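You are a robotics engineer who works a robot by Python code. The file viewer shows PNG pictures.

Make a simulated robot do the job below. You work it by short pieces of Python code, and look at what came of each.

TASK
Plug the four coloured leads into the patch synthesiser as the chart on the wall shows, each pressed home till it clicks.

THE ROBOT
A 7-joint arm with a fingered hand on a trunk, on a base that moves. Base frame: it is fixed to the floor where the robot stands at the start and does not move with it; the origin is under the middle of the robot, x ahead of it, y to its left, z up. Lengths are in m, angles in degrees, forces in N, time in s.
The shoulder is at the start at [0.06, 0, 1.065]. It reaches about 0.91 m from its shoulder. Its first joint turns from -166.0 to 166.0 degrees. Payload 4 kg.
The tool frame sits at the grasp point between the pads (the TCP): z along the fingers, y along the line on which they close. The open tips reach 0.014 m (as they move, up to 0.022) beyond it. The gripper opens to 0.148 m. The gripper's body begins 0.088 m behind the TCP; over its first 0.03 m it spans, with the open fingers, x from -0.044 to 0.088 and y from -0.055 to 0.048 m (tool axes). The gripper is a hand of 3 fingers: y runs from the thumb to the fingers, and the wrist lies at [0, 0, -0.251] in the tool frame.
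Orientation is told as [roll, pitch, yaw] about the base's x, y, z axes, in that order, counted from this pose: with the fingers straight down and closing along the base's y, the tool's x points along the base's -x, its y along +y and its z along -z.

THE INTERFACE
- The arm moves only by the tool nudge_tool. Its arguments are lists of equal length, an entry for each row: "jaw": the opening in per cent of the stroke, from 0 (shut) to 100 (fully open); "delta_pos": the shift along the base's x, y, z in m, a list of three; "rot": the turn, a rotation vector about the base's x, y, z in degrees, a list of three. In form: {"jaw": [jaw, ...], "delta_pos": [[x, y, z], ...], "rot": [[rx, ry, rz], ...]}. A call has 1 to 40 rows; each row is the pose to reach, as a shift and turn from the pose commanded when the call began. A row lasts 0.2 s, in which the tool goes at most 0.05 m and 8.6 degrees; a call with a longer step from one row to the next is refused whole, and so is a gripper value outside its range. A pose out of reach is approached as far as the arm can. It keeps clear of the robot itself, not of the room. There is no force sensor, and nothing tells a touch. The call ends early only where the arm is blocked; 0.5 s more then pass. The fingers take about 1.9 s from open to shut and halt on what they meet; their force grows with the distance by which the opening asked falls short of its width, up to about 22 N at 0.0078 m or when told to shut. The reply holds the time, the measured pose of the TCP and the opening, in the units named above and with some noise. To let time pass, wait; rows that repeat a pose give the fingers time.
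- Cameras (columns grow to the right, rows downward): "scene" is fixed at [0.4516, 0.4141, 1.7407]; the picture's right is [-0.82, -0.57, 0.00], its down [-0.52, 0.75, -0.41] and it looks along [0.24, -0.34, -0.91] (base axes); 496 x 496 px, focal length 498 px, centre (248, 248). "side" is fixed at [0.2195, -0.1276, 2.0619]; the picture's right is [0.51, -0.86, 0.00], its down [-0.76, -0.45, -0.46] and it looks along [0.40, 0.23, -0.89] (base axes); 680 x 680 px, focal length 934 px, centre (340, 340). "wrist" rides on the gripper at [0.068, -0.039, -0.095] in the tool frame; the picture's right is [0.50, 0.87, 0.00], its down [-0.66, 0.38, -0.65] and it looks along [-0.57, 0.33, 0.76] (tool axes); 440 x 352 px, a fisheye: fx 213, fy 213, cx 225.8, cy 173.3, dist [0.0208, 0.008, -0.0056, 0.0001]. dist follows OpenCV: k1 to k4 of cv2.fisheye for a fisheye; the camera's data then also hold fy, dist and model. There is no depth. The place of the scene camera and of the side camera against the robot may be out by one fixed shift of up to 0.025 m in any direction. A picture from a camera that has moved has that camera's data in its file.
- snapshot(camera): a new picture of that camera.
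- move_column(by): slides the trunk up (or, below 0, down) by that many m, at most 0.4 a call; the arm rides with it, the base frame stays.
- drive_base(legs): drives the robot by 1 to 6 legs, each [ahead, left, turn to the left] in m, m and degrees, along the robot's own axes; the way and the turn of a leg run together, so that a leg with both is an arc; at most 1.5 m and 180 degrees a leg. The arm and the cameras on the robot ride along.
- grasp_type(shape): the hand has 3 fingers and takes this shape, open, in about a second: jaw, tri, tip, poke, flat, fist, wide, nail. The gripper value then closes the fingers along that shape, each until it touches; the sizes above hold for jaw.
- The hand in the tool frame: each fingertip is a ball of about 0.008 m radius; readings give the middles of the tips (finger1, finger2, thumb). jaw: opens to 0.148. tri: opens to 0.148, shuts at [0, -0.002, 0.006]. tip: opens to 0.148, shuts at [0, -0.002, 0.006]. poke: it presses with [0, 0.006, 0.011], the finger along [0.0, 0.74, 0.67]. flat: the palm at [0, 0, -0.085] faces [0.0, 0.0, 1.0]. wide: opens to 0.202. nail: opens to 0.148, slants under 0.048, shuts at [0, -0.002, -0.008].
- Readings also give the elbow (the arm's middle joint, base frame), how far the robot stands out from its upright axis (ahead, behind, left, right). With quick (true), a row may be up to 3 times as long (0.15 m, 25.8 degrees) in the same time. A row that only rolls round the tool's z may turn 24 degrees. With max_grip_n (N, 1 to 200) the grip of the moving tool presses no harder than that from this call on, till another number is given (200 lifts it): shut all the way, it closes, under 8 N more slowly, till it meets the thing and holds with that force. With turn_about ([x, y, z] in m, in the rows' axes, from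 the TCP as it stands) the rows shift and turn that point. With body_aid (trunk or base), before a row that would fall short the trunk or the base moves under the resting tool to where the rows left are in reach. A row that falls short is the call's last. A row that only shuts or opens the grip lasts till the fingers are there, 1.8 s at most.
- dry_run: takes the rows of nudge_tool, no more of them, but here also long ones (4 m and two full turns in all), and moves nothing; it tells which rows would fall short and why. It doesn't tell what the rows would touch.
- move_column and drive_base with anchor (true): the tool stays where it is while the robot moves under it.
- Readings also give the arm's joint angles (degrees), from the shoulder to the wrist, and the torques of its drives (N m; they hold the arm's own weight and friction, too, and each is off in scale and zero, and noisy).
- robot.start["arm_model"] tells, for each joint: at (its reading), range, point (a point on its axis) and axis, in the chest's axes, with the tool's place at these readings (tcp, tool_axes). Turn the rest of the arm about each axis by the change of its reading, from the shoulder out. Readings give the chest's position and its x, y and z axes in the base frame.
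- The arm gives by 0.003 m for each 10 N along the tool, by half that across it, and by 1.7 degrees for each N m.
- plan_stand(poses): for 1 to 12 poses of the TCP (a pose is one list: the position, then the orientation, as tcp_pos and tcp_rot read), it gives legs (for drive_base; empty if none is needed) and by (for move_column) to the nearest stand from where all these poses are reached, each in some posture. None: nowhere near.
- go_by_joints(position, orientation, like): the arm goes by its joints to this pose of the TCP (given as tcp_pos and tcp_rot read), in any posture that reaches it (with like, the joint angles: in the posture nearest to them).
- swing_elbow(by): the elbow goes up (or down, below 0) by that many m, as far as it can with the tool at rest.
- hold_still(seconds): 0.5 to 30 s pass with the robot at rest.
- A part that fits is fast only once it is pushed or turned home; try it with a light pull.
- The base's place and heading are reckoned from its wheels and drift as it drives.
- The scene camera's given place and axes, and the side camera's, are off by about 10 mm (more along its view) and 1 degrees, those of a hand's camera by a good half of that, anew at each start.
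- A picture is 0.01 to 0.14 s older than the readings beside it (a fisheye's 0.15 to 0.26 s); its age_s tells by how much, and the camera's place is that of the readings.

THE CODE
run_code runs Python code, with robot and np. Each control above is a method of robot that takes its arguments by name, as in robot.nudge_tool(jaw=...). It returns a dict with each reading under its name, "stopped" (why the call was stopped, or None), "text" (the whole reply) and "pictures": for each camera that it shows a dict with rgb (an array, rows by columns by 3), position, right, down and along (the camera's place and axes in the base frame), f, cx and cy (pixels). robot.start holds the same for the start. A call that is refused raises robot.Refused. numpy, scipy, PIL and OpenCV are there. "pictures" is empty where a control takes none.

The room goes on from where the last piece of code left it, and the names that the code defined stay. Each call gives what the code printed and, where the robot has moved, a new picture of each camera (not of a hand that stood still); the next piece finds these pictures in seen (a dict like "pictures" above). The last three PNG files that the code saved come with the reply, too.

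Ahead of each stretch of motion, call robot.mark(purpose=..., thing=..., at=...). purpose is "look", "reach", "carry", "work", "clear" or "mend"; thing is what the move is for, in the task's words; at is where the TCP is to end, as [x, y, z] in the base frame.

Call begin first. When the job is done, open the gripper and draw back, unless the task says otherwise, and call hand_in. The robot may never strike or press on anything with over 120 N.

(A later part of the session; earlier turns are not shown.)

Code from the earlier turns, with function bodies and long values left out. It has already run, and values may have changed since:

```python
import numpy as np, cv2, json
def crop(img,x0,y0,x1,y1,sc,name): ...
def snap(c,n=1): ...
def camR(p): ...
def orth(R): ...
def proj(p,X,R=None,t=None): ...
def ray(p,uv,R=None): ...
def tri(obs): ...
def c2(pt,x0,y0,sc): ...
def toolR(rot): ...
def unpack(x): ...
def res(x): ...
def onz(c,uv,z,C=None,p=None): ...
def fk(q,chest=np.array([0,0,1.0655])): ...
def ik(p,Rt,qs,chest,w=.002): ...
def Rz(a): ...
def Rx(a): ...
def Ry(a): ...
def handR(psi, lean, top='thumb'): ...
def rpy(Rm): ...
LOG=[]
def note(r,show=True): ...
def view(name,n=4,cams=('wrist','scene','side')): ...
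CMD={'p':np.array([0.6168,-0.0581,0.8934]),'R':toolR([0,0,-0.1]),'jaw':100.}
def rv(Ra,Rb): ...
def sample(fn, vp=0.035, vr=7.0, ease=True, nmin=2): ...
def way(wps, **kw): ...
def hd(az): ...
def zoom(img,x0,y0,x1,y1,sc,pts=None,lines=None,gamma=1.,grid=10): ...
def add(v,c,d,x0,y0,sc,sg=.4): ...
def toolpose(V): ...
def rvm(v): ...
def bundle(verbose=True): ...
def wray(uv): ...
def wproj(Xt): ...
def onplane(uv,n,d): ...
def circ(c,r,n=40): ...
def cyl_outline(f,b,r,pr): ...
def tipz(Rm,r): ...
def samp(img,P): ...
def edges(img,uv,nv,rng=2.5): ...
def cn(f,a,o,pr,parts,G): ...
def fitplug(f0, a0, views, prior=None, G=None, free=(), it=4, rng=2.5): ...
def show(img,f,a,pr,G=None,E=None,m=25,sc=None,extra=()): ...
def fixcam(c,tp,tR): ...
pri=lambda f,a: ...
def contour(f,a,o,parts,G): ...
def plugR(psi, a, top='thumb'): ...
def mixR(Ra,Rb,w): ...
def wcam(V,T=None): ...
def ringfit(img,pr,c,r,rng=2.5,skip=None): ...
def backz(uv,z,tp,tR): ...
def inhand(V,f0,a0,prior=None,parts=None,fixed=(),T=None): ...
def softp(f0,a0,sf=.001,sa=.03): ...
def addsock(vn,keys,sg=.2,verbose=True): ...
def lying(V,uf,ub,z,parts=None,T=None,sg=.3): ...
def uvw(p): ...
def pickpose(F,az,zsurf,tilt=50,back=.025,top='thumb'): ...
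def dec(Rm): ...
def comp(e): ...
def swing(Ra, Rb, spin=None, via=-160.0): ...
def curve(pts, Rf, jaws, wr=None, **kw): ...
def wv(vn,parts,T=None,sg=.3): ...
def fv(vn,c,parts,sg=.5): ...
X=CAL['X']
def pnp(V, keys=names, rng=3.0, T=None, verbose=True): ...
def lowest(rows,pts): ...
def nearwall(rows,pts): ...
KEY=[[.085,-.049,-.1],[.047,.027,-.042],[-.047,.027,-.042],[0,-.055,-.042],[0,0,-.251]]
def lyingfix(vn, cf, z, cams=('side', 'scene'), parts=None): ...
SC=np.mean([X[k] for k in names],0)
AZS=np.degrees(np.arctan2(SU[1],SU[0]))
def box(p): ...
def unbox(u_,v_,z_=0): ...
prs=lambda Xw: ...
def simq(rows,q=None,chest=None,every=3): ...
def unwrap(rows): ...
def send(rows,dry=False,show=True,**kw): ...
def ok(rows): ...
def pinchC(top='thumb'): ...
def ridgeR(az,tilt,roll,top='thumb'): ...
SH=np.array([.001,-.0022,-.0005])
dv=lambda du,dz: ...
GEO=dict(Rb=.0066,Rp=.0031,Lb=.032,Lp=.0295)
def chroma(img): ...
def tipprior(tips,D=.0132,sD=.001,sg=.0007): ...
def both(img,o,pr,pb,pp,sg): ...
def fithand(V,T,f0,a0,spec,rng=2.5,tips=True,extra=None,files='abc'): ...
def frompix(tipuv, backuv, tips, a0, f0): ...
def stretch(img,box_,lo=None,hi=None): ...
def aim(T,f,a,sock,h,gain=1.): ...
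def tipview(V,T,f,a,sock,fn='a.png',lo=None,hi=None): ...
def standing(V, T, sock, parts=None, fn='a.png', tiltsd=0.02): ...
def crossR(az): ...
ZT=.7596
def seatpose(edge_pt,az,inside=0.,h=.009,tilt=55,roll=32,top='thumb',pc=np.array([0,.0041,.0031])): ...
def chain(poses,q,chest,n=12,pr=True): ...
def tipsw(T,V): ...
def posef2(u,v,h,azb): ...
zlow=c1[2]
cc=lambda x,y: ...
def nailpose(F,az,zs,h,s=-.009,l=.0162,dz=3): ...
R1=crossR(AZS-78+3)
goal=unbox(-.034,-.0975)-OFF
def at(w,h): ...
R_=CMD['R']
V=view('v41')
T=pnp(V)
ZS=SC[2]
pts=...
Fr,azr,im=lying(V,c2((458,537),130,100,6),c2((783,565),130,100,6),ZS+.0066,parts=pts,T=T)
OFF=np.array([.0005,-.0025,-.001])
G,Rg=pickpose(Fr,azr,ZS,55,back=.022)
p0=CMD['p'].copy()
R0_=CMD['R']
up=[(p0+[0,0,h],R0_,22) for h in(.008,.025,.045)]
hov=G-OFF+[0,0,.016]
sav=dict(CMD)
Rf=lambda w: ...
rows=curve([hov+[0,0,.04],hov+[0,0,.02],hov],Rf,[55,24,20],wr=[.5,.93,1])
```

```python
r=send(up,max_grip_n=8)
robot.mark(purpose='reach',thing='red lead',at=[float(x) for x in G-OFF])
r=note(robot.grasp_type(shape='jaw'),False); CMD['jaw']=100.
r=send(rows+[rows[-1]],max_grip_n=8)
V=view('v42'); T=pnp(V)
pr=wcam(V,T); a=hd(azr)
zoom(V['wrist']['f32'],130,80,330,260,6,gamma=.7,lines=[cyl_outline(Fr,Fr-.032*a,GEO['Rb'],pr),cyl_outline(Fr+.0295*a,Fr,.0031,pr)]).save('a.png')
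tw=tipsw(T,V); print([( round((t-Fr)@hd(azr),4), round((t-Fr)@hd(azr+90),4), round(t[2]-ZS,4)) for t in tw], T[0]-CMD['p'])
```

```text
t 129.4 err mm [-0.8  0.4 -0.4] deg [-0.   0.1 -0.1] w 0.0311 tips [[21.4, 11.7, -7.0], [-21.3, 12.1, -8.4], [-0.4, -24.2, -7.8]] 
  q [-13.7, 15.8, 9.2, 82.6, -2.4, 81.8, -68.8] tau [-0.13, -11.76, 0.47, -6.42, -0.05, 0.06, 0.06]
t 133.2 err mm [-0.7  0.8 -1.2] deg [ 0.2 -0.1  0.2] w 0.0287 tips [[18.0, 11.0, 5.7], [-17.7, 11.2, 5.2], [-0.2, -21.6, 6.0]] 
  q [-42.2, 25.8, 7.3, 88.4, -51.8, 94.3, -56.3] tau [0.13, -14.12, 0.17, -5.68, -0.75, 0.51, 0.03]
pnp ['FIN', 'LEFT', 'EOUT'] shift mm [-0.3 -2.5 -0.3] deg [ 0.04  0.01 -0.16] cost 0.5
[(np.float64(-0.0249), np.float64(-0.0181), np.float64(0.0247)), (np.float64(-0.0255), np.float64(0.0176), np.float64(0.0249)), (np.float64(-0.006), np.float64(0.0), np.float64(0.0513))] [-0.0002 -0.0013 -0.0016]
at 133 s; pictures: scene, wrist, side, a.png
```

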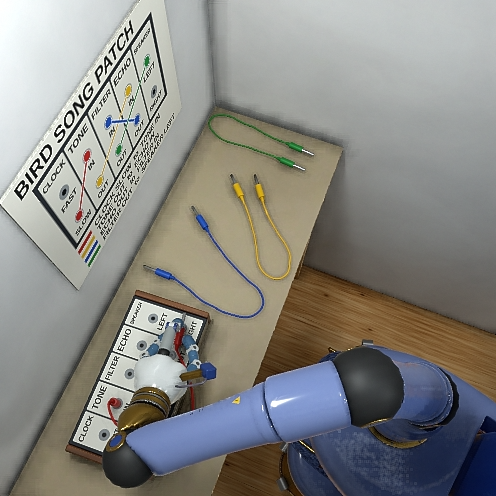

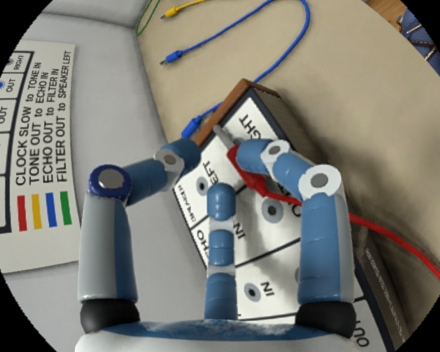

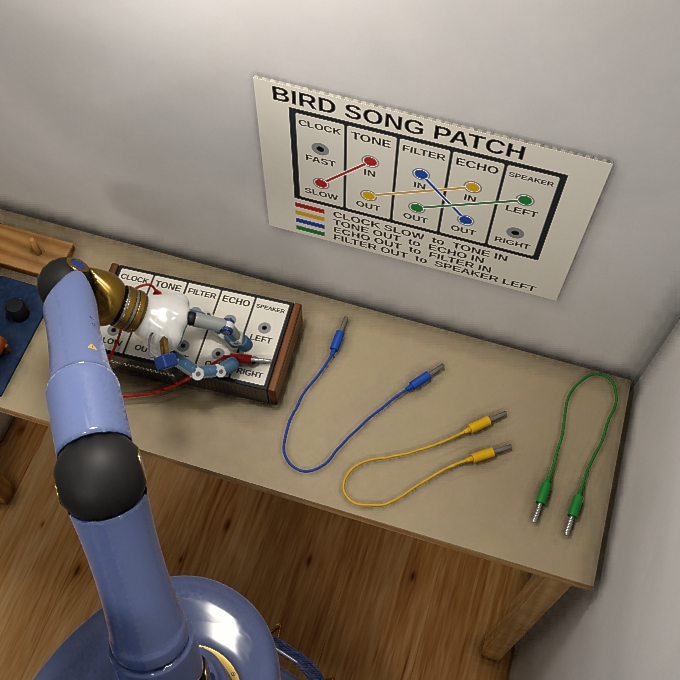

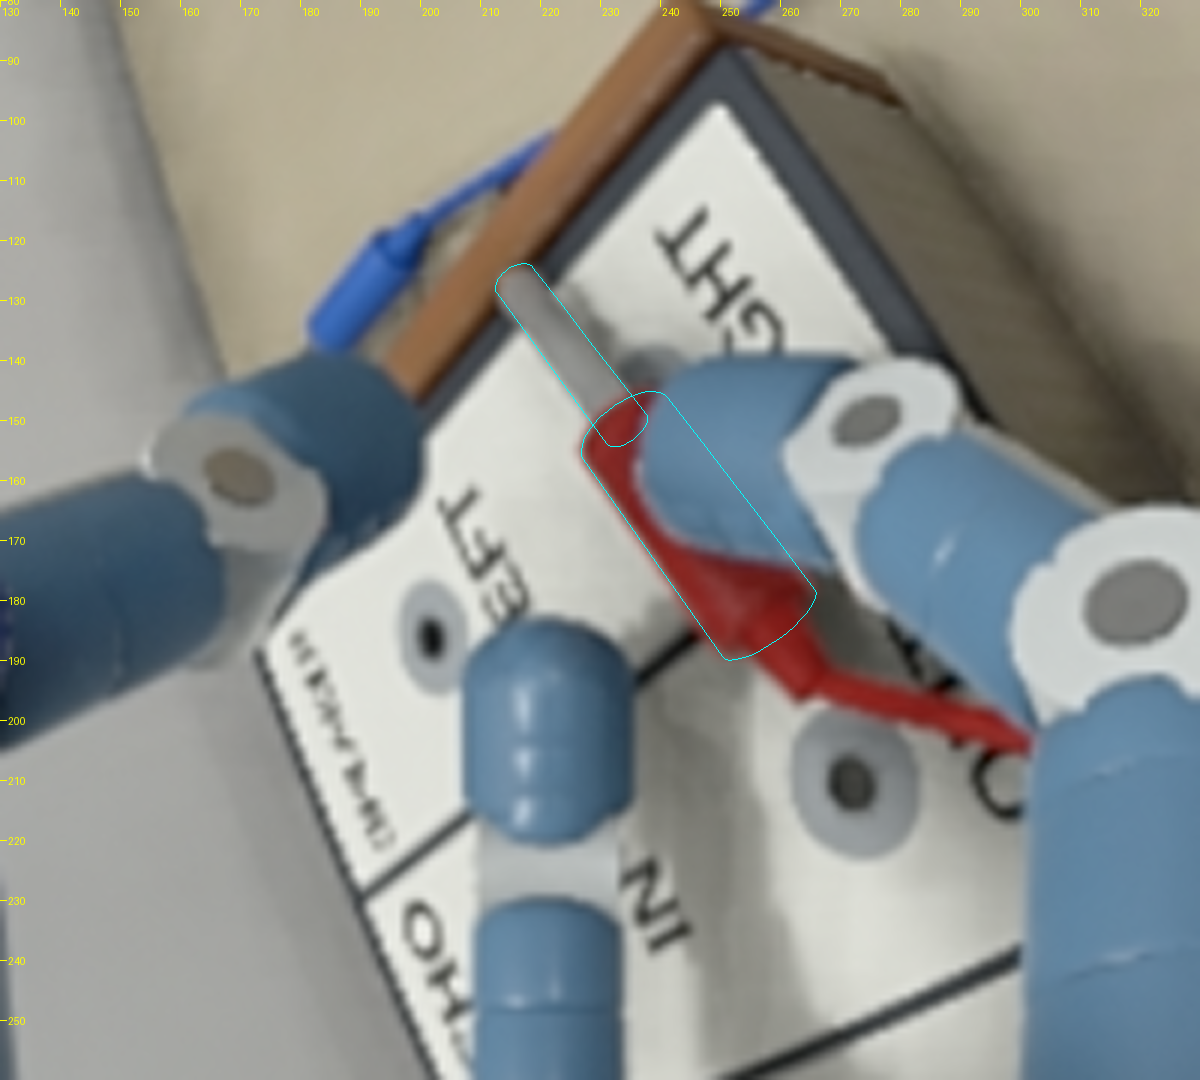

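```python
for e in LOG:
    if 55<e['time_s']<102:
        c=e.get('cmd')
        if c is None: print(e['time_s'],'(no cmd)'); continue
        t=np.array(e['fingertips']); pc=(t[0]+t[1])/2; Rm=toolR(e['tcp_rot'])
        print(e['time_s'],'jaw',c['jaw'],'cmdbox',(box(c['p']+OFF+c['R']@np.array([0,.0041,.0031]))*1000).round(1),'pc',(box(np.array(e['tcp_pos'])+SH+Rm@pc)*1000).round(1),'err',((np.array(e['tcp_pos'])-c['p'])*1000).round(1),'tips',(t*1000).round(1).tolist())
```

```text
56.0 jaw 20.0 cmdbox [43.3 34.1 37.2] pc [41.9 26.7 38.7] err [ 0.7 -0.1 -0. ] tips [[19.2, 10.9, 6.1], [-19.5, 11.5, 6.3], [0.6, -22.2, 5.9]]
57.5 jaw 20.0 cmdbox [43.2 34.2 20.3] pc [40.9 26.9 22.6] err [-0.3 -0.6  0.5] tips [[19.2, 10.9, 6.1], [-18.9, 11.1, 5.7], [0.1, -21.6, 5.3]]
58.8 jaw 8 cmdbox [43.2 34.2 15.3] pc [40.1 34.6 16.6] err [-0.6  0.7  1.4] tips [[6.1, 4.4, 1.4], [-11.4, 7.9, 3.2], [-0.6, -13.8, 3.4]]
59.9 jaw 8 cmdbox [43.2 34.2 27.3] pc [40.1 31.  25.9] err [-1.2 -1.2 -0.5] tips [[9.6, 5.7, 3.9], [-14.1, 7.4, 5.2], [0.2, -15.2, 5.2]]
61.1 jaw 4 cmdbox [33.6 37.1 38.3] pc [32.3 40.2 36.9] err [ 0.1 -0.  -0.5] tips [[1.3, -0.2, -0.9], [-6.9, 5.0, 2.7], [-0.1, -9.5, 4.1]]
63.2 (no cmd)
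69.9 jaw 20.0 cmdbox [  4.7 -13.   33.6] pc [  5.8 -12.   24.7] err [ 0.9 -0.5 -1.9] tips [[20.1, 10.9, 6.0], [-20.3, 11.4, 6.2], [-0.3, -22.6, 5.8]]
76.7 jaw 8 cmdbox [  4.4 -13.2  11.2] pc [  4.8 -13.7  12. ] err [ 0.1 -0.6  0.3] tips [[12.7, 3.9, 3.2], [-12.6, 4.3, 3.0], [0.8, -10.8, 1.8]]
79.3 jaw 8.0 cmdbox [-71.  -20.5  17.6] pc [-69.4 -19.4  17. ] err [ 0.8  1.2 -1. ] tips [[12.7, 3.9, 3.2], [-12.6, 4.3, 3.0], [0.8, -10.8, 1.8]]
82.7 jaw 8 cmdbox [-68.5 -20.5   8.8] pc [-67.9 -19.9   9.7] err [-0.1  0.4  0.5] tips [[12.7, 3.9, 3.2], [-12.6, 4.3, 3.0], [0.8, -10.8, 1.8]]
83.9 jaw 8 cmdbox [-65.  -20.5   1.6] pc [-64.8 -19.3   2.2] err [-2.4  1.4  1. ] tips [[12.4, 4.8, 3.8], [-14.0, 4.6, 5.8], [-0.1, -16.1, 5.1]]
85.3 jaw 3 cmdbox [-68.  -20.5  19.6] pc [-64.9 -19.9  19.2] err [0.5 0.7 0.2] tips [[11.4, 5.1, 3.5], [-13.4, 6.1, 5.1], [0.3, -13.2, 4.0]]
89.5 jaw 3.0 cmdbox [29.2 56.2 64.4] pc [30.5 57.2 64. ] err [-0.3 -0.5 -0.4] tips [[11.3, 4.2, 3.7], [-11.8, 6.6, 4.9], [-0.8, -11.4, 3.9]]
90.9 jaw 3.0 cmdbox [29.1 56.6 55.3] pc [30.  58.3 53.4] err [-0.9  0.1 -1.8] tips [[11.3, 4.2, 3.7], [-11.8, 6.6, 4.9], [-0.8, -11.4, 3.9]]
92.2 jaw 3 cmdbox [29.2 56.8 42.3] pc [30.  57.7 41.8] err [-0.8 -0.8 -0.4] tips [[11.3, 4.2, 3.7], [-11.8, 6.6, 4.9], [-0.8, -11.4, 3.9]]
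93.4 jaw 3 cmdbox [29.2 56.8 25.3] pc [31.3 57.8 31.7] err [0.1 0.1 5.1] tips [[10.6, 4.5, 2.1], [-12.0, 6.9, 3.7], [0.2, -8.9, 2.5]]
94.1 jaw 3 cmdbox [29.2 56.8 20.3] pc [30.  56.7 26.4] err [-0.8 -1.3  4.8] tips [[10.6, 4.5, 2.1], [-12.0, 6.9, 3.7], [0.0, -9.3, 3.6]]
95.5 jaw 3 cmdbox [29.2 56.8 12.3] pc [30.6 56.7 19.6] err [-0.4 -1.3  5.8] tips [[11.3, 3.8, 2.0], [-12.9, 8.2, 3.7], [0.2, -8.5, 2.2]]
96.0 jaw 3 cmdbox [29.2 56.8  9.8] pc [29.  55.9 19.3] err [-0.9 -2.6  8. ] tips [[11.3, 3.8, 2.0], [-11.3, 7.8, 3.5], [0.0, -8.6, 2.0]]
96.9 jaw 3 cmdbox [29.2 56.8 22.8] pc [30.6 57.  19.8] err [-0.1 -1.1 -2.8] tips [[11.3, 3.1, 4.0], [-12.2, 7.5, 4.6], [-0.7, -10.4, 2.9]]
98.9 jaw 20 cmdbox [25.7 45.4 82.8] pc [31.4 51.8 83.2] err [ 1.  -0.2 -0.2] tips [[20.7, 11.4, 6.7], [-19.4, 11.5, 5.6], [0.5, -22.7, 5.4]]
at 133 s; pictures: none, as the robot has not moved
```

```python
def pinchrows(h0,Rg,lat=np.zeros(3),hov=.0248):
    # h0: present command, with the pinch's middle hov over the surface
    b=h0+lat-[0,0,hov-.0248]
    return [(b-[0,0,d],Rg,j) for d,j in [(.006,20),(.014,20),(.0184,20),(.0204,16),(.0219,12),(.0224,8),(.0224,8)]]
def pcs(r):
    t=np.array(r['fingertips']); return t
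h0=CMD['p'].copy()
r=send(pinchrows(h0,Rg,lat=.0012*hd(azr)+.0002*hd(azr+90)),max_grip_n=8)
V=view('v43'); T=pnp(V)
zoom(V['wrist']['f32'],130,80,330,260,6,gamma=.7,lines=[cyl_outline(Fr,Fr-.032*a,GEO['Rb'],wcam(V,T)),cyl_outline(Fr+.0295*a,Fr,.0031,wcam(V,T))]).save('a.png')
tw=tipsw(T,V); print([( round((t-Fr)@hd(azr),4), round((t-Fr)@hd(azr+90),4), round(t[2]-ZS,4)) for t in tw], T[0]-CMD['p'])
```

```text
t 139.8 err mm [ 0.2  1.7 -2.1] deg [0.2 0.1 0.1] w 0.0223 tips [[12.7, 3.7, 2.6], [-13.0, 4.2, 2.8], [0.2, -12.4, 2.3]] 
  q [-41.9, 27.1, 7.2, 90.4, -51.8, 92.0, -53.9] tau [0.71, -13.36, -0.21, -4.96, -0.5, 0.34, 0.04]
pnp ['FOUT', 'EOUT'] shift mm [ 0.9 -1.7  0. ] deg [ 0.    0.   -0.02] cost 0.1
[(np.float64(-0.0216), np.float64(-0.0116), np.float64(0.0101)), (np.float64(-0.0217), np.float64(0.0141), np.float64(0.0096)), (np.float64(-0.0125), np.float64(0.0009), np.float64(0.0234))] [ 0.001  -0.0014 -0.0016]
at 140 s; pictures: scene, wrist, side, a.png
```

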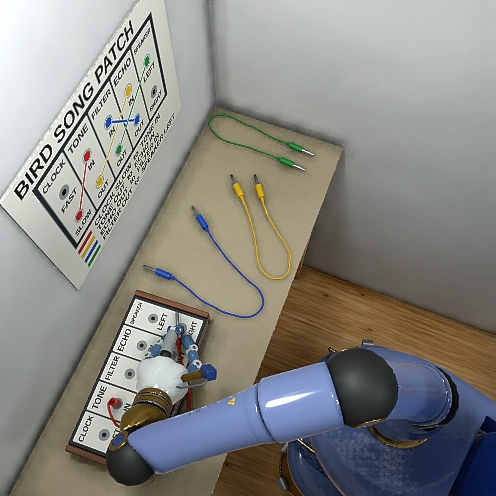

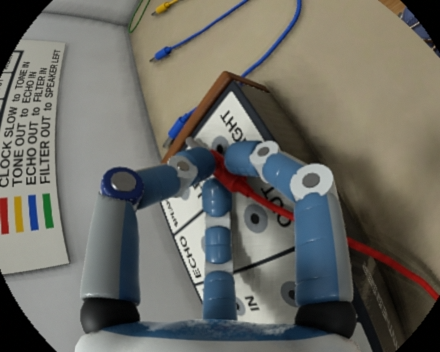

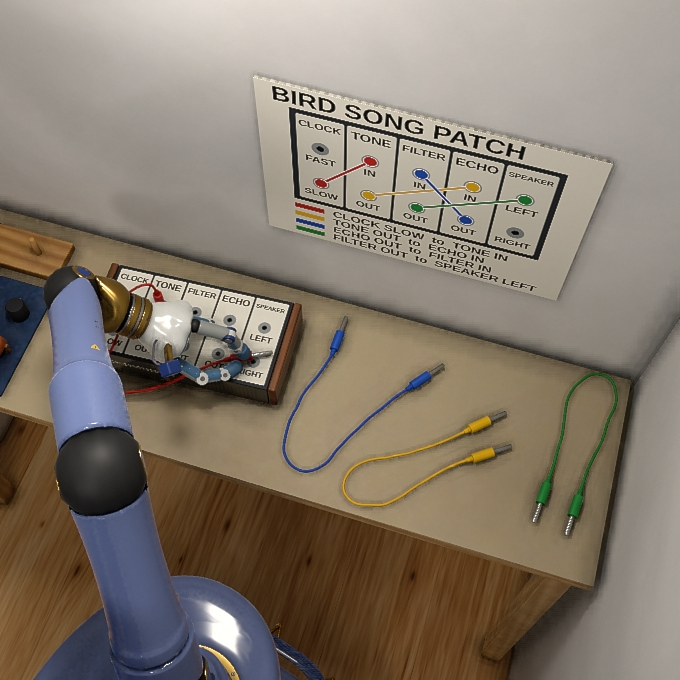

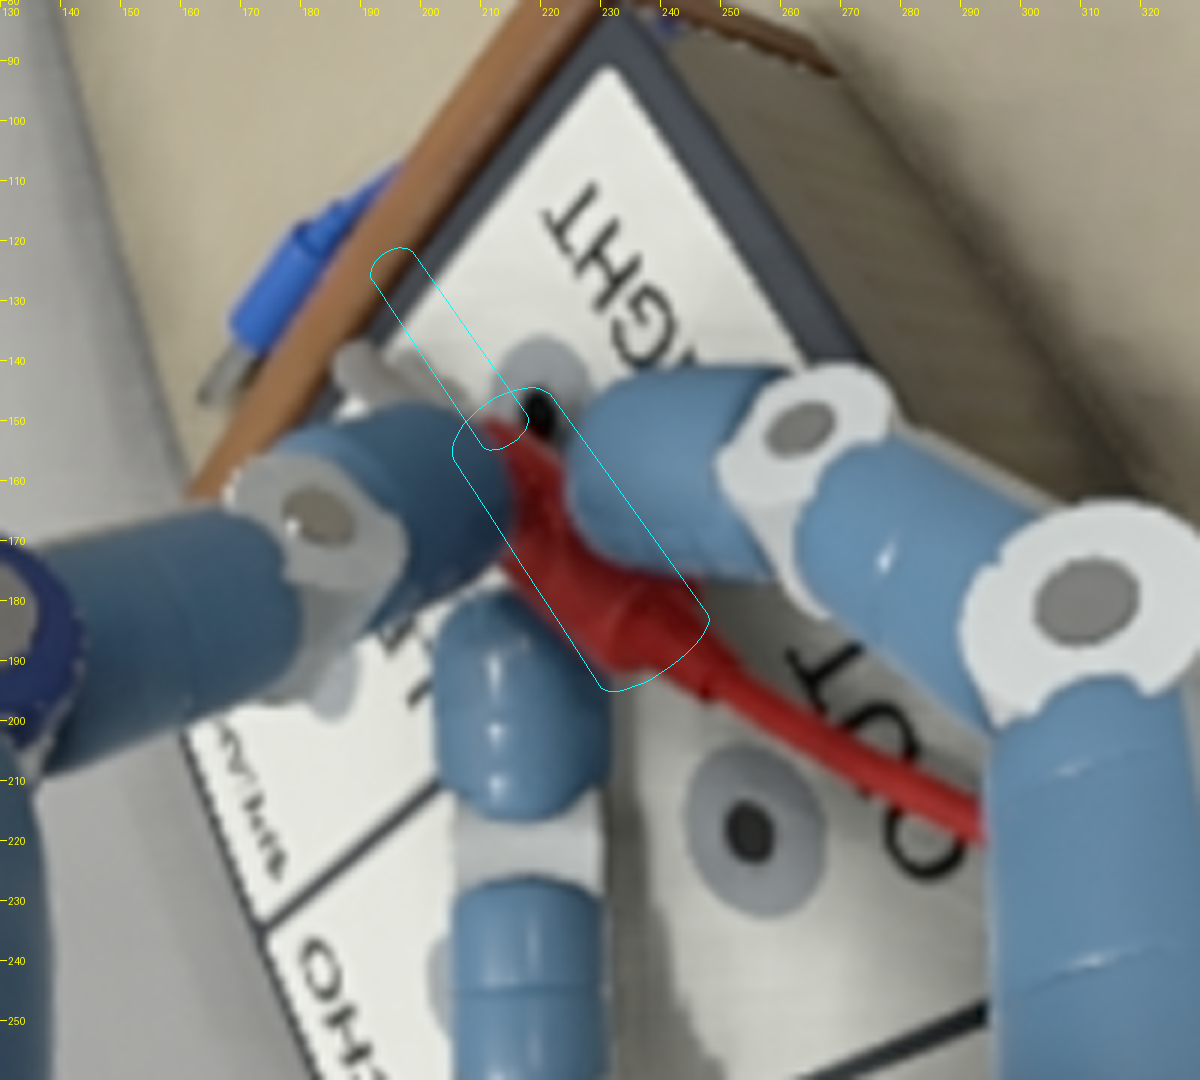

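```python
zoom(V['side']['f32'],190,325,290,395,12,gamma=.8).save('b.png')
zoom(V['scene']['f32'],150,300,220,380,12,gamma=.8).save('c.png')
for h in [0,.003,.006]:
    Tp=backz(c2((352,362),130,80,6),ZS+.0066+h,*T); B=backz(c2((650,622),130,80,6),ZS+.0066,*T); Nk=backz(c2((722,680),130,80,6),ZS+.0066,*T)
    print(h,box(Tp),box(B),box(Nk),np.linalg.norm(Tp-B),np.degrees(np.arctan2(*(Tp-B)[1::-1]))-AZS)
print([box(t) for t in tw])
zoom(V['wrist']['f32'],170,120,280,220,11,gamma=.7).save('a.png')
```

```text
0 [-0.0106 -0.131   0.0066] [-0.0351 -0.0768  0.0066] [-0.0398 -0.0673  0.0066] 0.05943188702943888 -65.65330184126707
0.003 [-0.0138 -0.1281  0.0096] [-0.0351 -0.0768  0.0066] [-0.0398 -0.0673  0.0066] 0.05564764239760102 -67.49731916271091
0.006 [-0.017  -0.1253  0.0126] [-0.0351 -0.0768  0.0066] [-0.0398 -0.0673  0.0066] 0.052114210681660916 -69.6144603005205
[array([-0.0438, -0.086 ,  0.0101]), array([-0.0184, -0.082 ,  0.0096]), array([-0.0301, -0.0931,  0.0234])]
at 140 s; pictures: b.png, c.png, a.png
```

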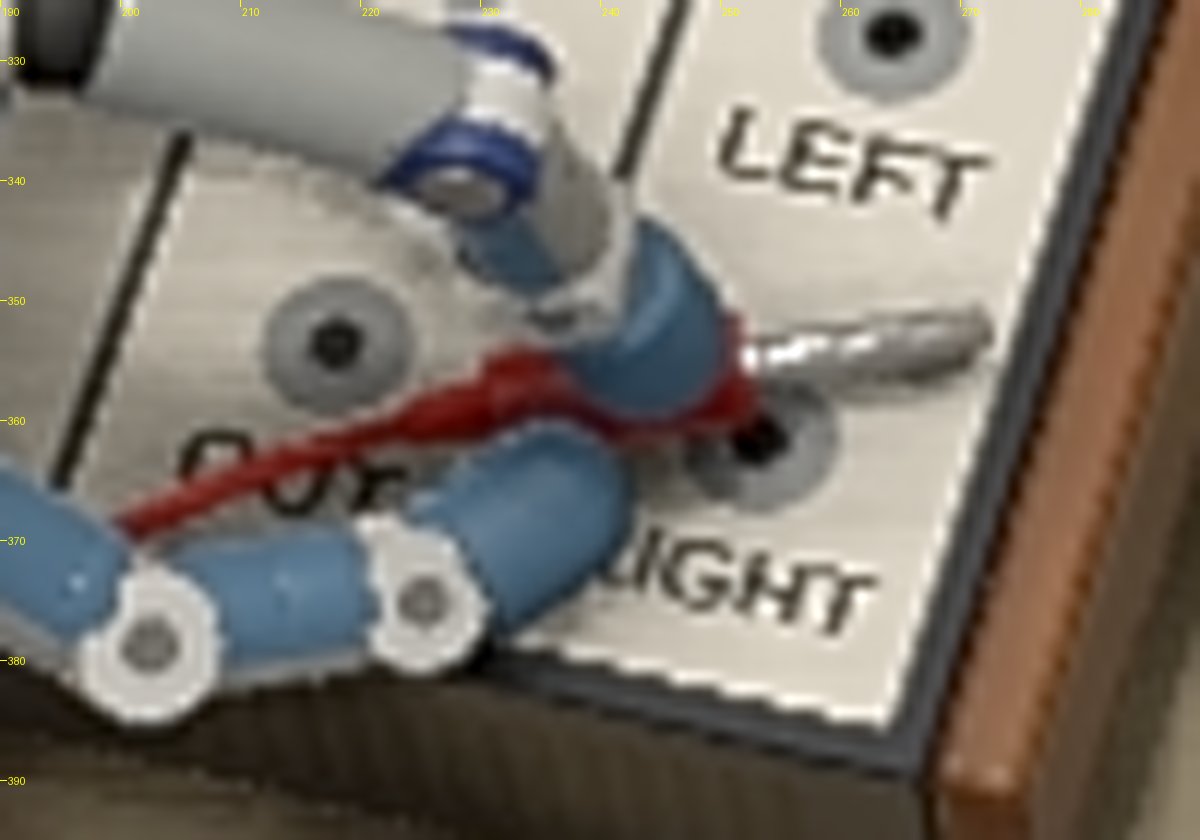

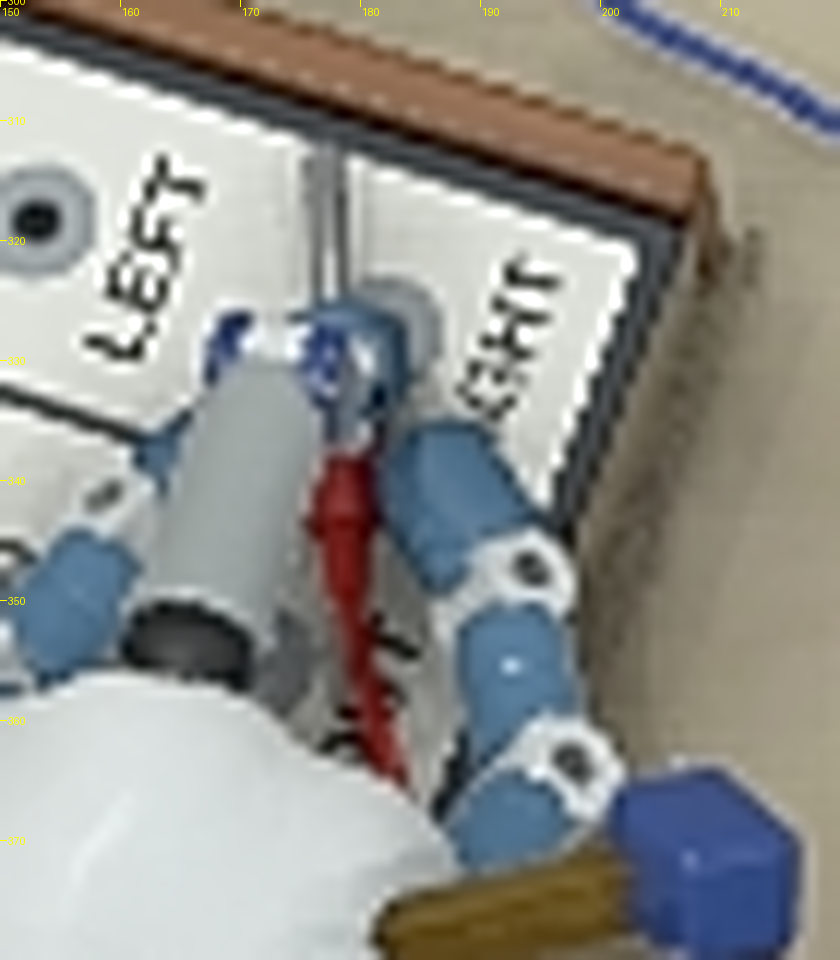

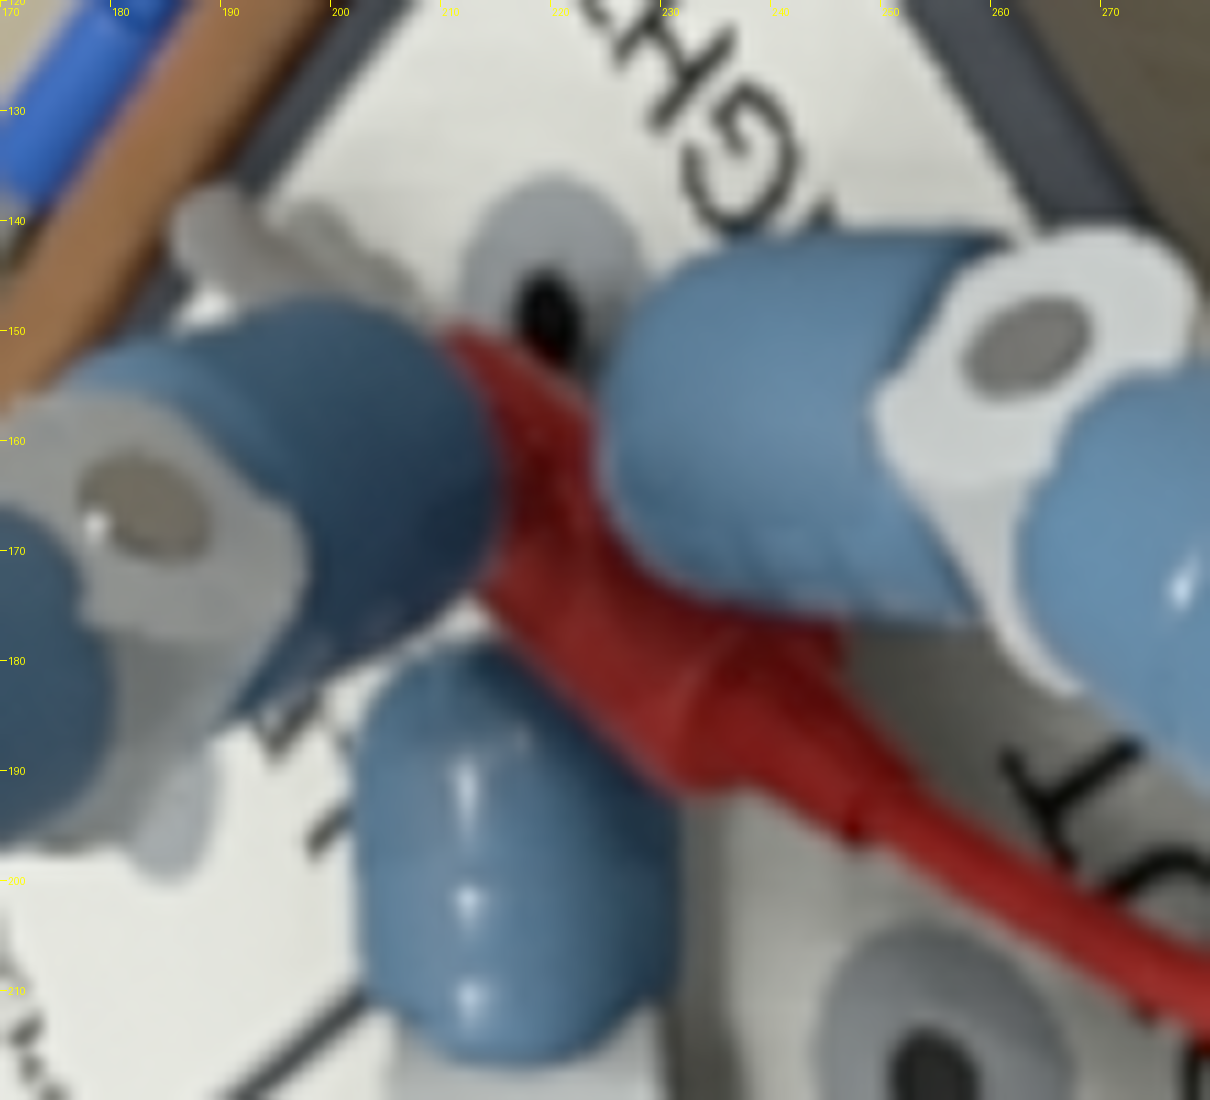

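```python
PC=np.array([0,.0041,.0031])
def seatR(Rg,az_plug,az_goal,roll=32): return rvm(hd(az_goal)*np.radians(roll))@Rz(az_goal-az_plug)@Rg
def pcpose(u,v,z,Rm,pc=PC): return unbox(u,v,z)-Rm@pc-OFF
R0_=CMD['R']; Rs=seatR(R0_,AZS-65.7,AZS-84)
OFF=np.array([.0007,-.002,-.001])
b0=box(CMD['p']+OFF+R0_@PC); print(b0)
v_=-.086
wp=[(b0[0]-.001,b0[1],.0145,0),(b0[0]-.008,b0[1],.020,.08),(-.052,v_,.022,.35),(-.064,v_,.021,.68),(-.0695,v_,.018,.92),(-.0695,v_,.014,1),(-.0675,v_,.0098,1)]
rows=[(pcpose(u,v,z,mixR(R0_,Rs,w)),mixR(R0_,Rs,w),8) for u,v,z,w in wp]
print([round(np.linalg.norm(rv(b[1],a[1])),1) for a,b in zip(rows,rows[1:])])
wp=[(b0[0]-.001,b0[1],.0145,0),(b0[0]-.007,b0[1],.020,.07),(-.048,v_,.022,.26),(-.058,v_,.022,.48),(-.065,v_,.021,.7),(-.0695,v_,.018,.9),(-.0695,v_,.014,1),(-.0675,v_,.0098,1)]
rows=[(pcpose(u,v,z,mixR(R0_,Rs,w)),mixR(R0_,Rs,w),8) for u,v,z,w in wp]
print([round(np.linalg.norm(rv(b[1],a[1])),1) for a,b in zip(rows,rows[1:])]); simq(rows); print([box(rows[-1][0]+Rs@np.array(k)).round(3) for k in KEY])
robot.mark(purpose='carry',thing='red lead',at=[float(x) for x in rows[-1][0]])
if ok(rows):
    r=send(rows)
    V=view('v44'); T=pnp(V); tw=tipsw(T,V); print([box(t).round(4) for t in tw], T[0]-CMD['p'])
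    zoom(V['wrist']['f32'],150,100,300,240,8,gamma=.7).save('a.png')
    zoom(V['side']['f32'],180,335,290,415,11,gamma=.8).save('b.png')
```

```text
[-0.0316 -0.0848  0.0101]
[np.float64(2.9), np.float64(9.9), np.float64(12.1), np.float64(8.8), np.float64(2.9), np.float64(0.0)]
[np.float64(2.6), np.float64(7.0), np.float64(8.1), np.float64(8.1), np.float64(7.3), np.float64(3.7), np.float64(0.0)]
1 [-42.  27.   7.  90. -52.  93. -54.] 0.0
4 [-44.  21.   6.  97. -50.  90. -36.] 0.0
7 [-46.  18.   5. 103. -50.  86. -14.] 0.0
8 [-46.  18.   5. 103. -51.  86. -14.] 0.0
[array([-0.186, -0.021,  0.062]), array([-0.104, -0.027,  0.   ]), array([-0.025, -0.044,  0.048]), array([-0.106, -0.085,  0.074]), array([-0.12 ,  0.11 ,  0.167])]
every row is in reach
t 142.4 err mm [-0.6 -0.7 -1.1] deg [-0.3  0.3  0.2] w 0.0223 tips [[13.7, 4.8, 3.1], [-13.0, 4.2, 2.8], [0.2, -12.4, 2.3]] 
  q [-45.8, 18.2, 5.1, 103.0, -50.6, 85.8, -14.1] tau [0.11, -12.45, 0.3, -5.52, -0.52, 0.42, -0.02]
pnp ['EIN', 'TOUT', 'EOUT'] shift mm [ 0.9 -2.4 -0.1] deg [-0.04 -0.04 -0.1 ] cost 0.4
[array([-0.0786, -0.0835,  0.0024]), array([-0.0565, -0.0884,  0.0165]), array([-0.076 , -0.0957,  0.0203])] [ 0.0009 -0.0023 -0.001 ]
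at 143 s; pictures: scene, wrist, side, a.png, b.png
```

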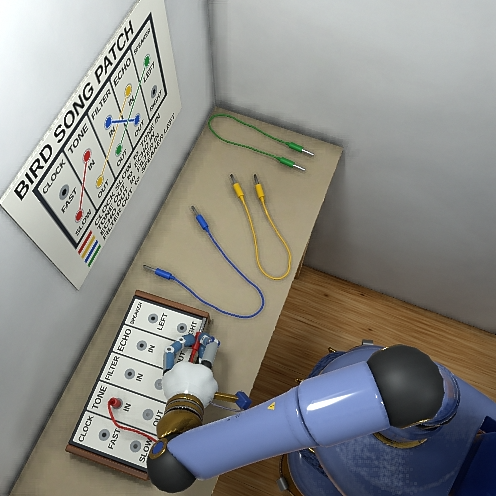

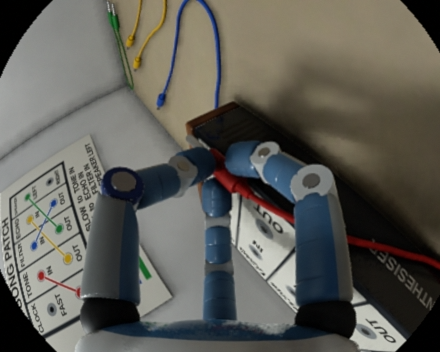

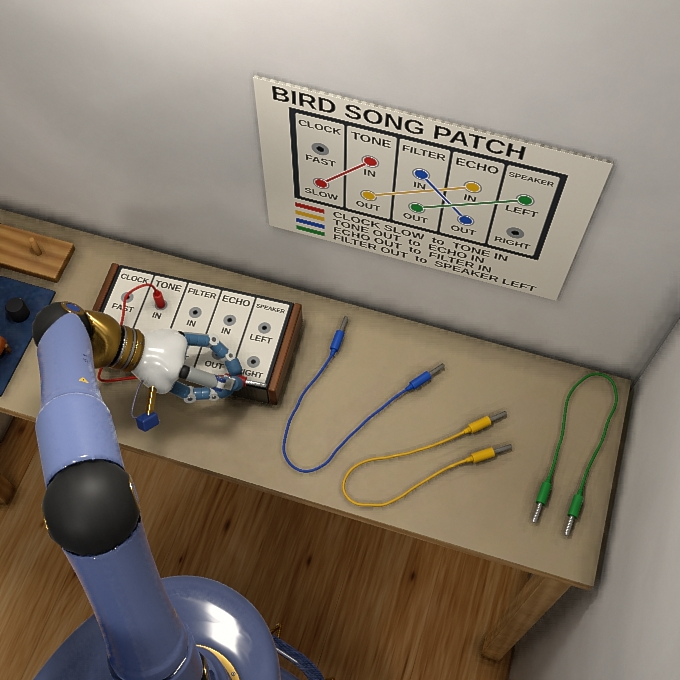

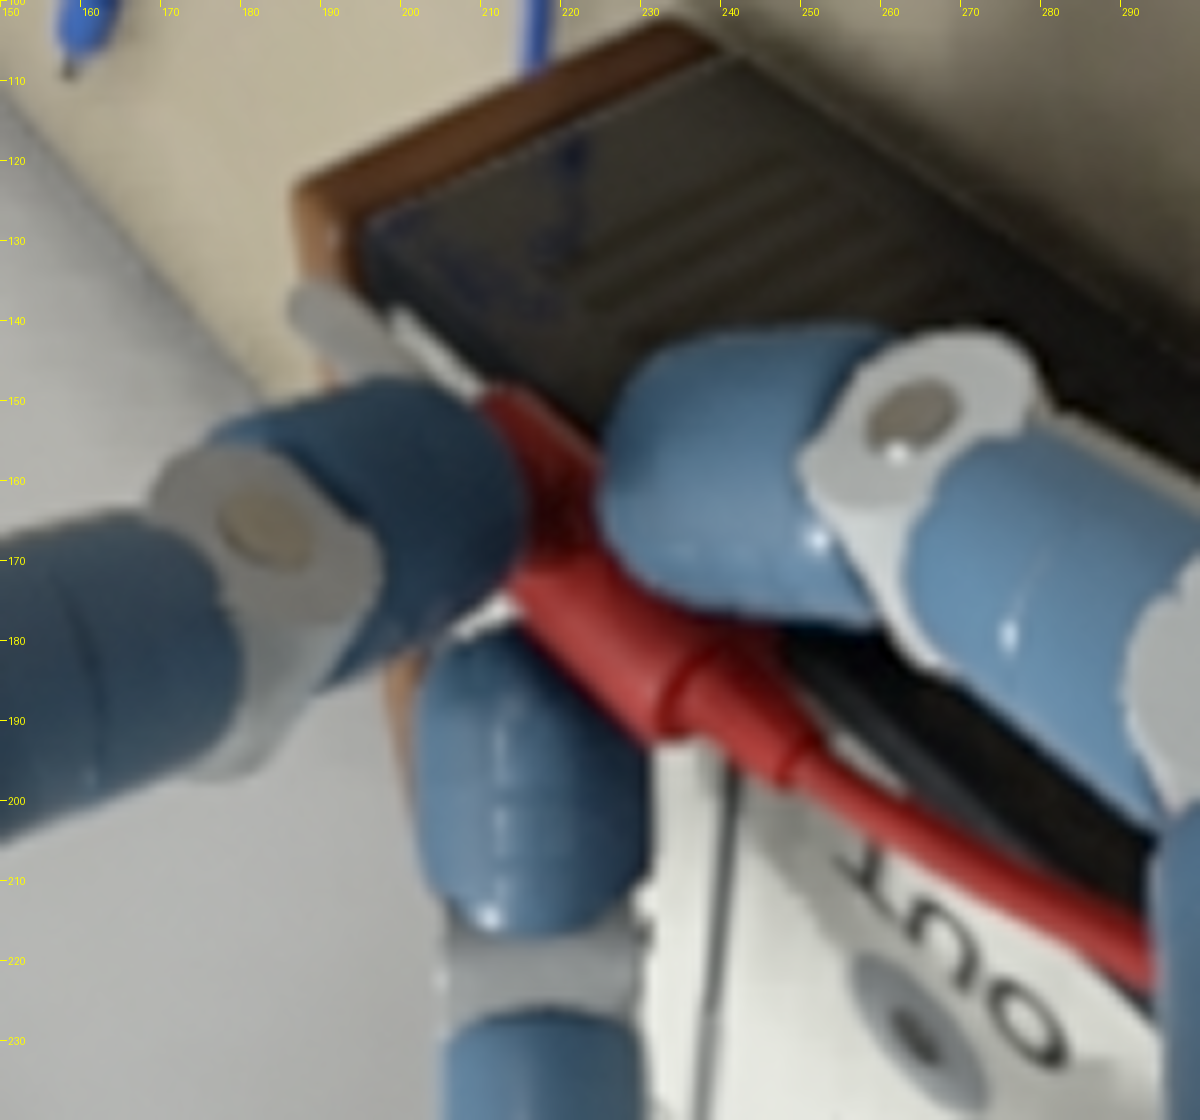

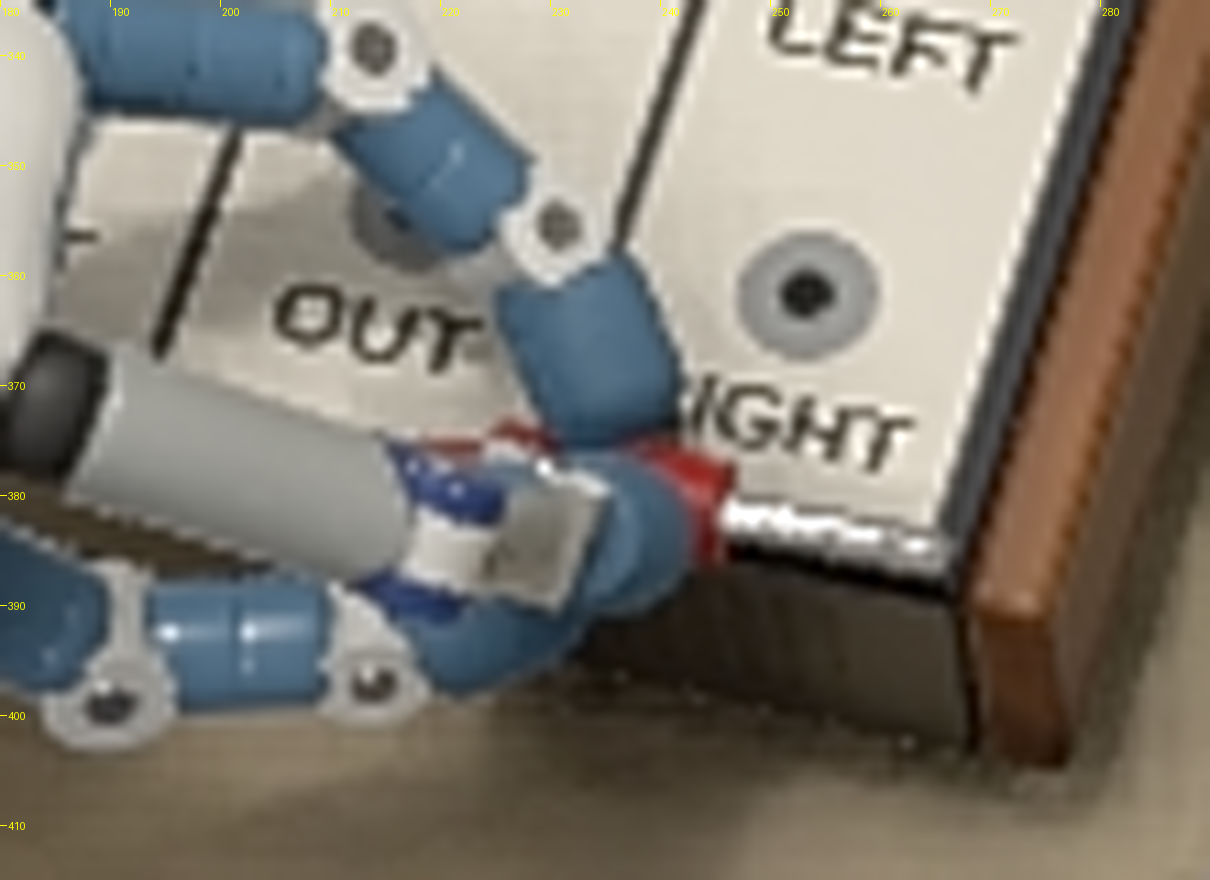

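```python
rows=[(pcpose(u,v_,z,Rs),Rs,8) for u,z in [(-.0667,.007),(-.0658,.0042),(-.065,.0016)]]
r=send(rows,max_grip_n=4)
V=view('v45'); T=pnp(V); tw=tipsw(T,V); print([box(t).round(4) for t in tw], T[0]-CMD['p'])
zoom(V['wrist']['f32'],150,100,300,240,8,gamma=.7).save('a.png')
zoom(V['side']['f32'],180,335,290,415,11,gamma=.8).save('b.png')
```

```text
t 146.0 err mm [-0.4 -0.   0.4] deg [-0.4  0.   0.1] w 0.023 tips [[12.6, 5.4, 4.4], [-14.9, 4.7, 3.7], [-1.1, -16.1, 3.8]] 
  q [-45.7, 19.0, 5.0, 103.3, -50.9, 85.1, -13.4] tau [0.86, -9.98, -0.28, -3.8, 0.09, -0.09, 0.01]
pnp ['EIN', 'TOUT', 'EOUT'] shift mm [ 0.8 -1.2 -0.5] deg [-0.08 -0.03 -0.37] cost 1.5
[array([-0.0756, -0.0836, -0.0045]), array([-0.0529, -0.0884,  0.0103]), array([-0.075 , -0.0985,  0.0162])] [-0.0003 -0.0019  0.0009]
at 146 s; pictures: scene, wrist, side, a.png, b.png
```

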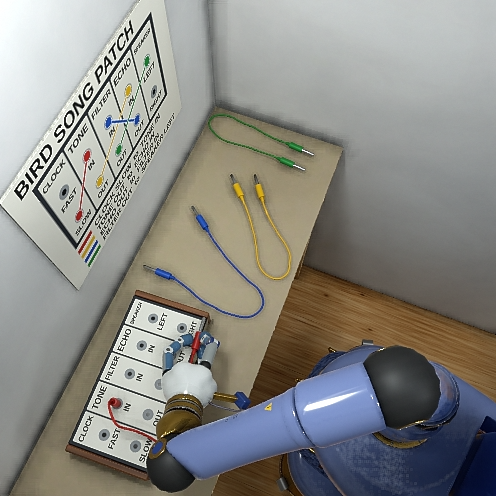

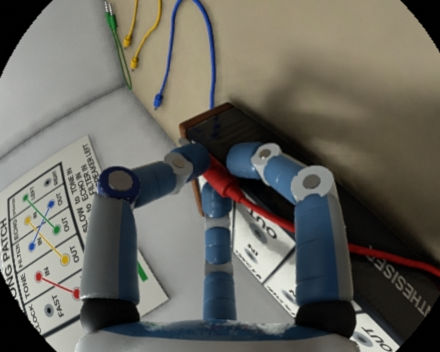

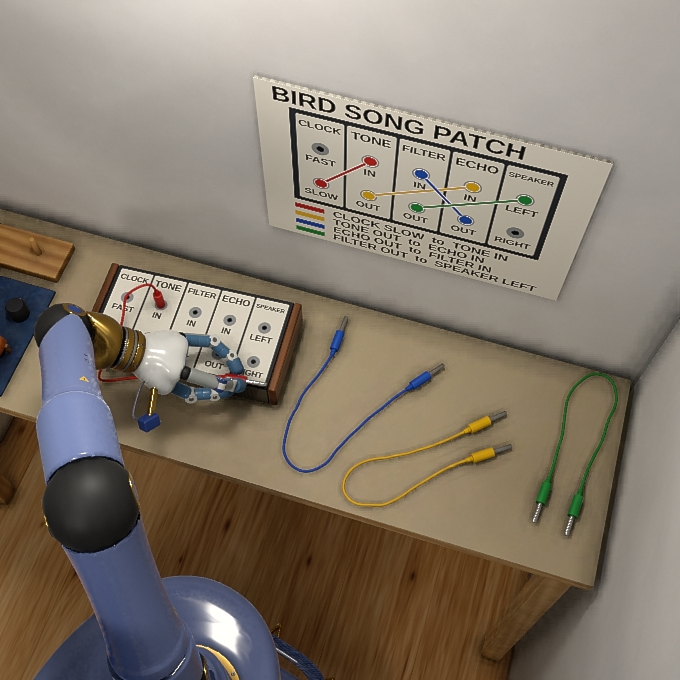

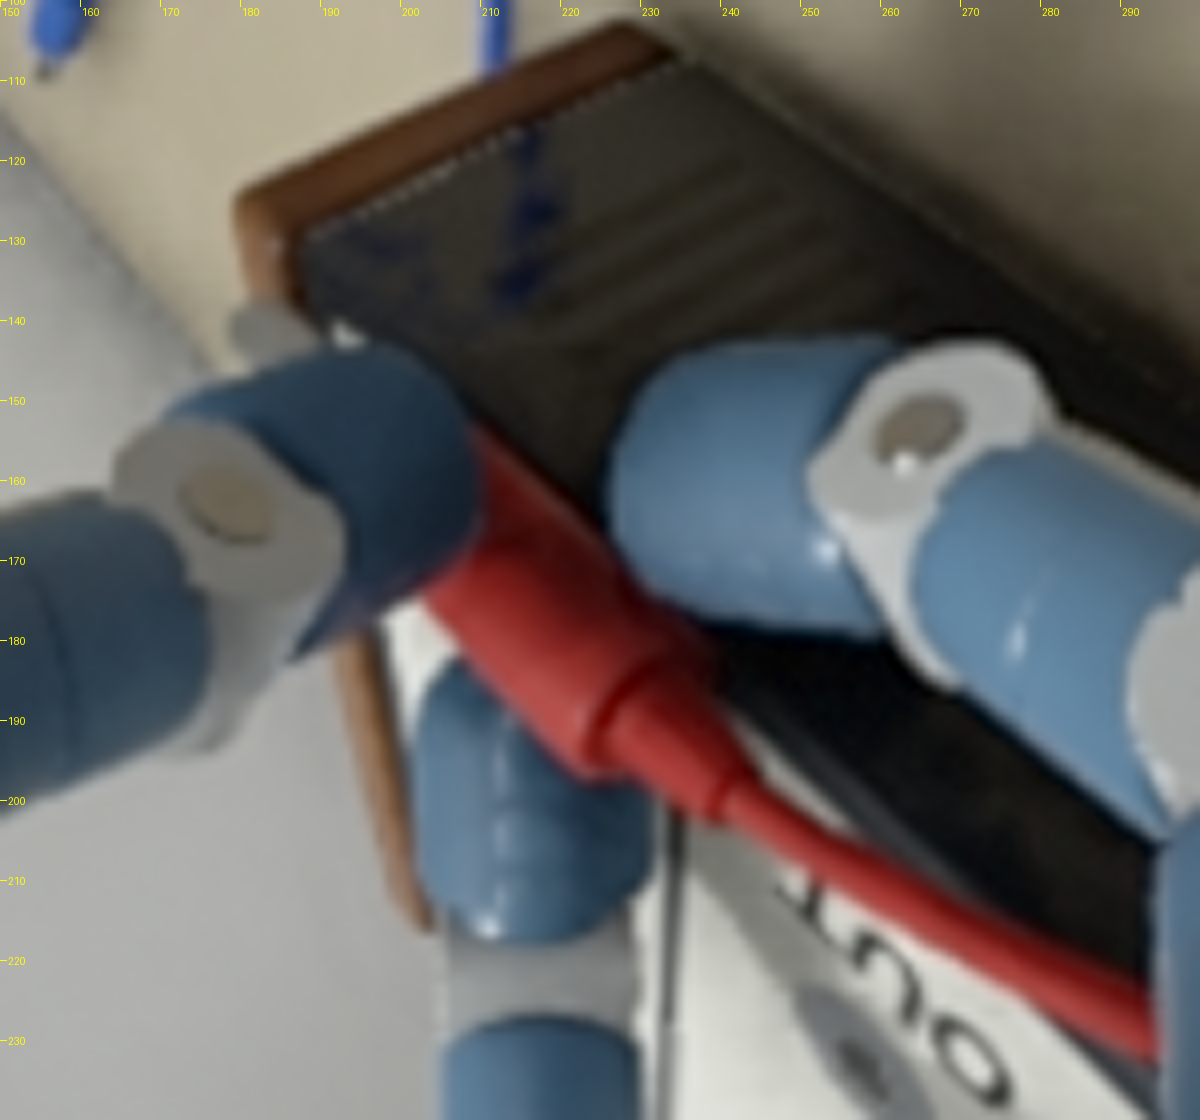

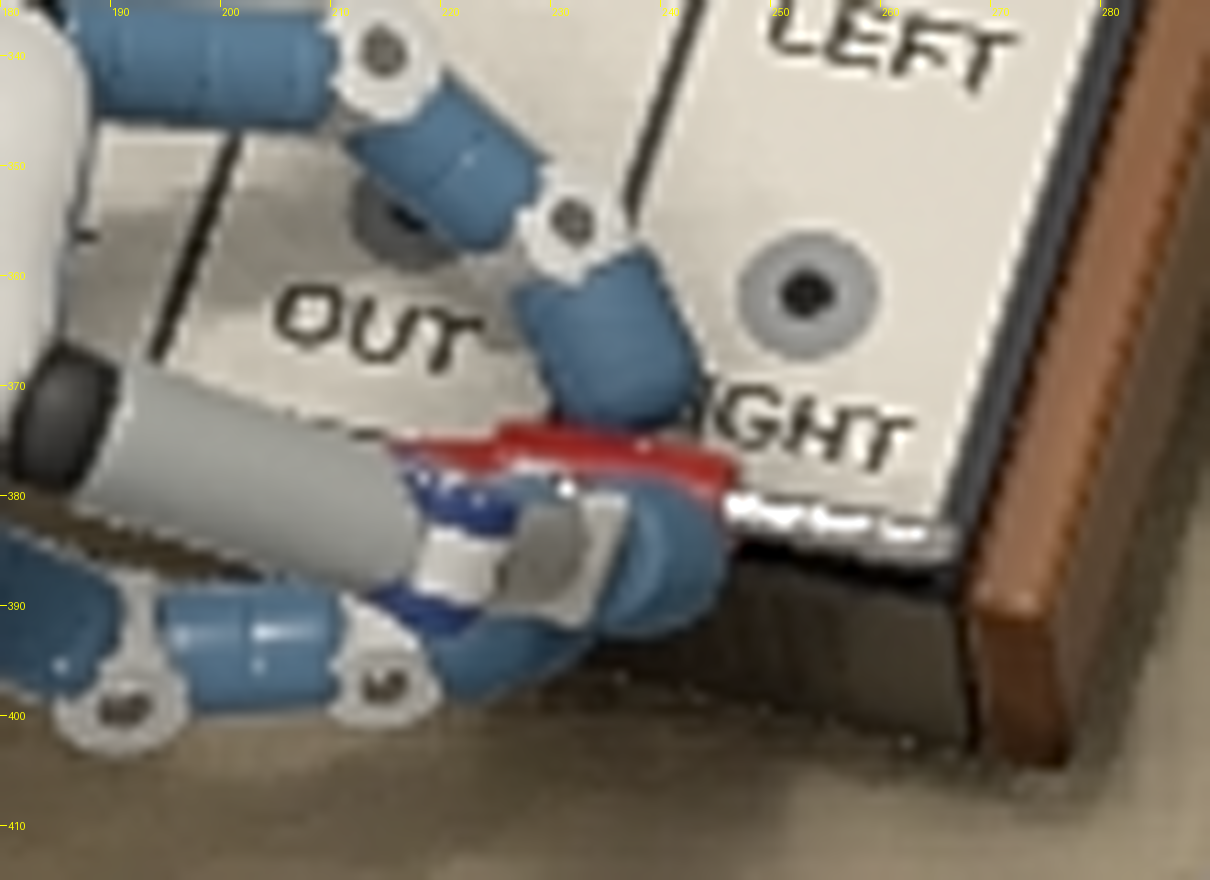

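```python
robot.mark(purpose='carry',thing='red lead',at=[float(x) for x in X['SLOW']+[0,0,.055]])
rows=[(pcpose(u,v_,z,Rs),Rs,3) for u,z in [(-.0652,.0022),(-.0658,.005),(-.067,.011),(-.068,.0196)]]
r=send(rows,max_grip_n=12)
V=view('v46'); T=pnp(V); tw=tipsw(T,V)
zoom(V['wrist']['f32'],150,100,300,240,8,gamma=.7).save('a.png')
zoom(V['side']['f32'],180,335,290,415,11,gamma=.8).save('b.png')
zoom(V['scene']['f32'],160,300,240,380,12,gamma=.8).save('c.png')
```

```text
t 147.2 err mm [-0.3 -0.3 -0.1] deg [-0.3  0.3  0.1] w 0.0196 tips [[11.1, 5.5, 3.0], [-13.8, 5.0, 3.5], [-0.3, -13.9, 4.4]] 
  q [-45.6, 17.4, 5.1, 102.4, -50.5, 86.6, -15.5] tau [0.27, -11.73, -0.12, -5.86, -0.83, 0.61, -0.02]
pnp ['EIN', 'TOUT'] shift mm [ 1.6 -1.7 -1. ] deg [-0.05 -0.    0.08] cost 1.0
at 147 s; pictures: scene, wrist, side, a.png, b.png, c.png
```

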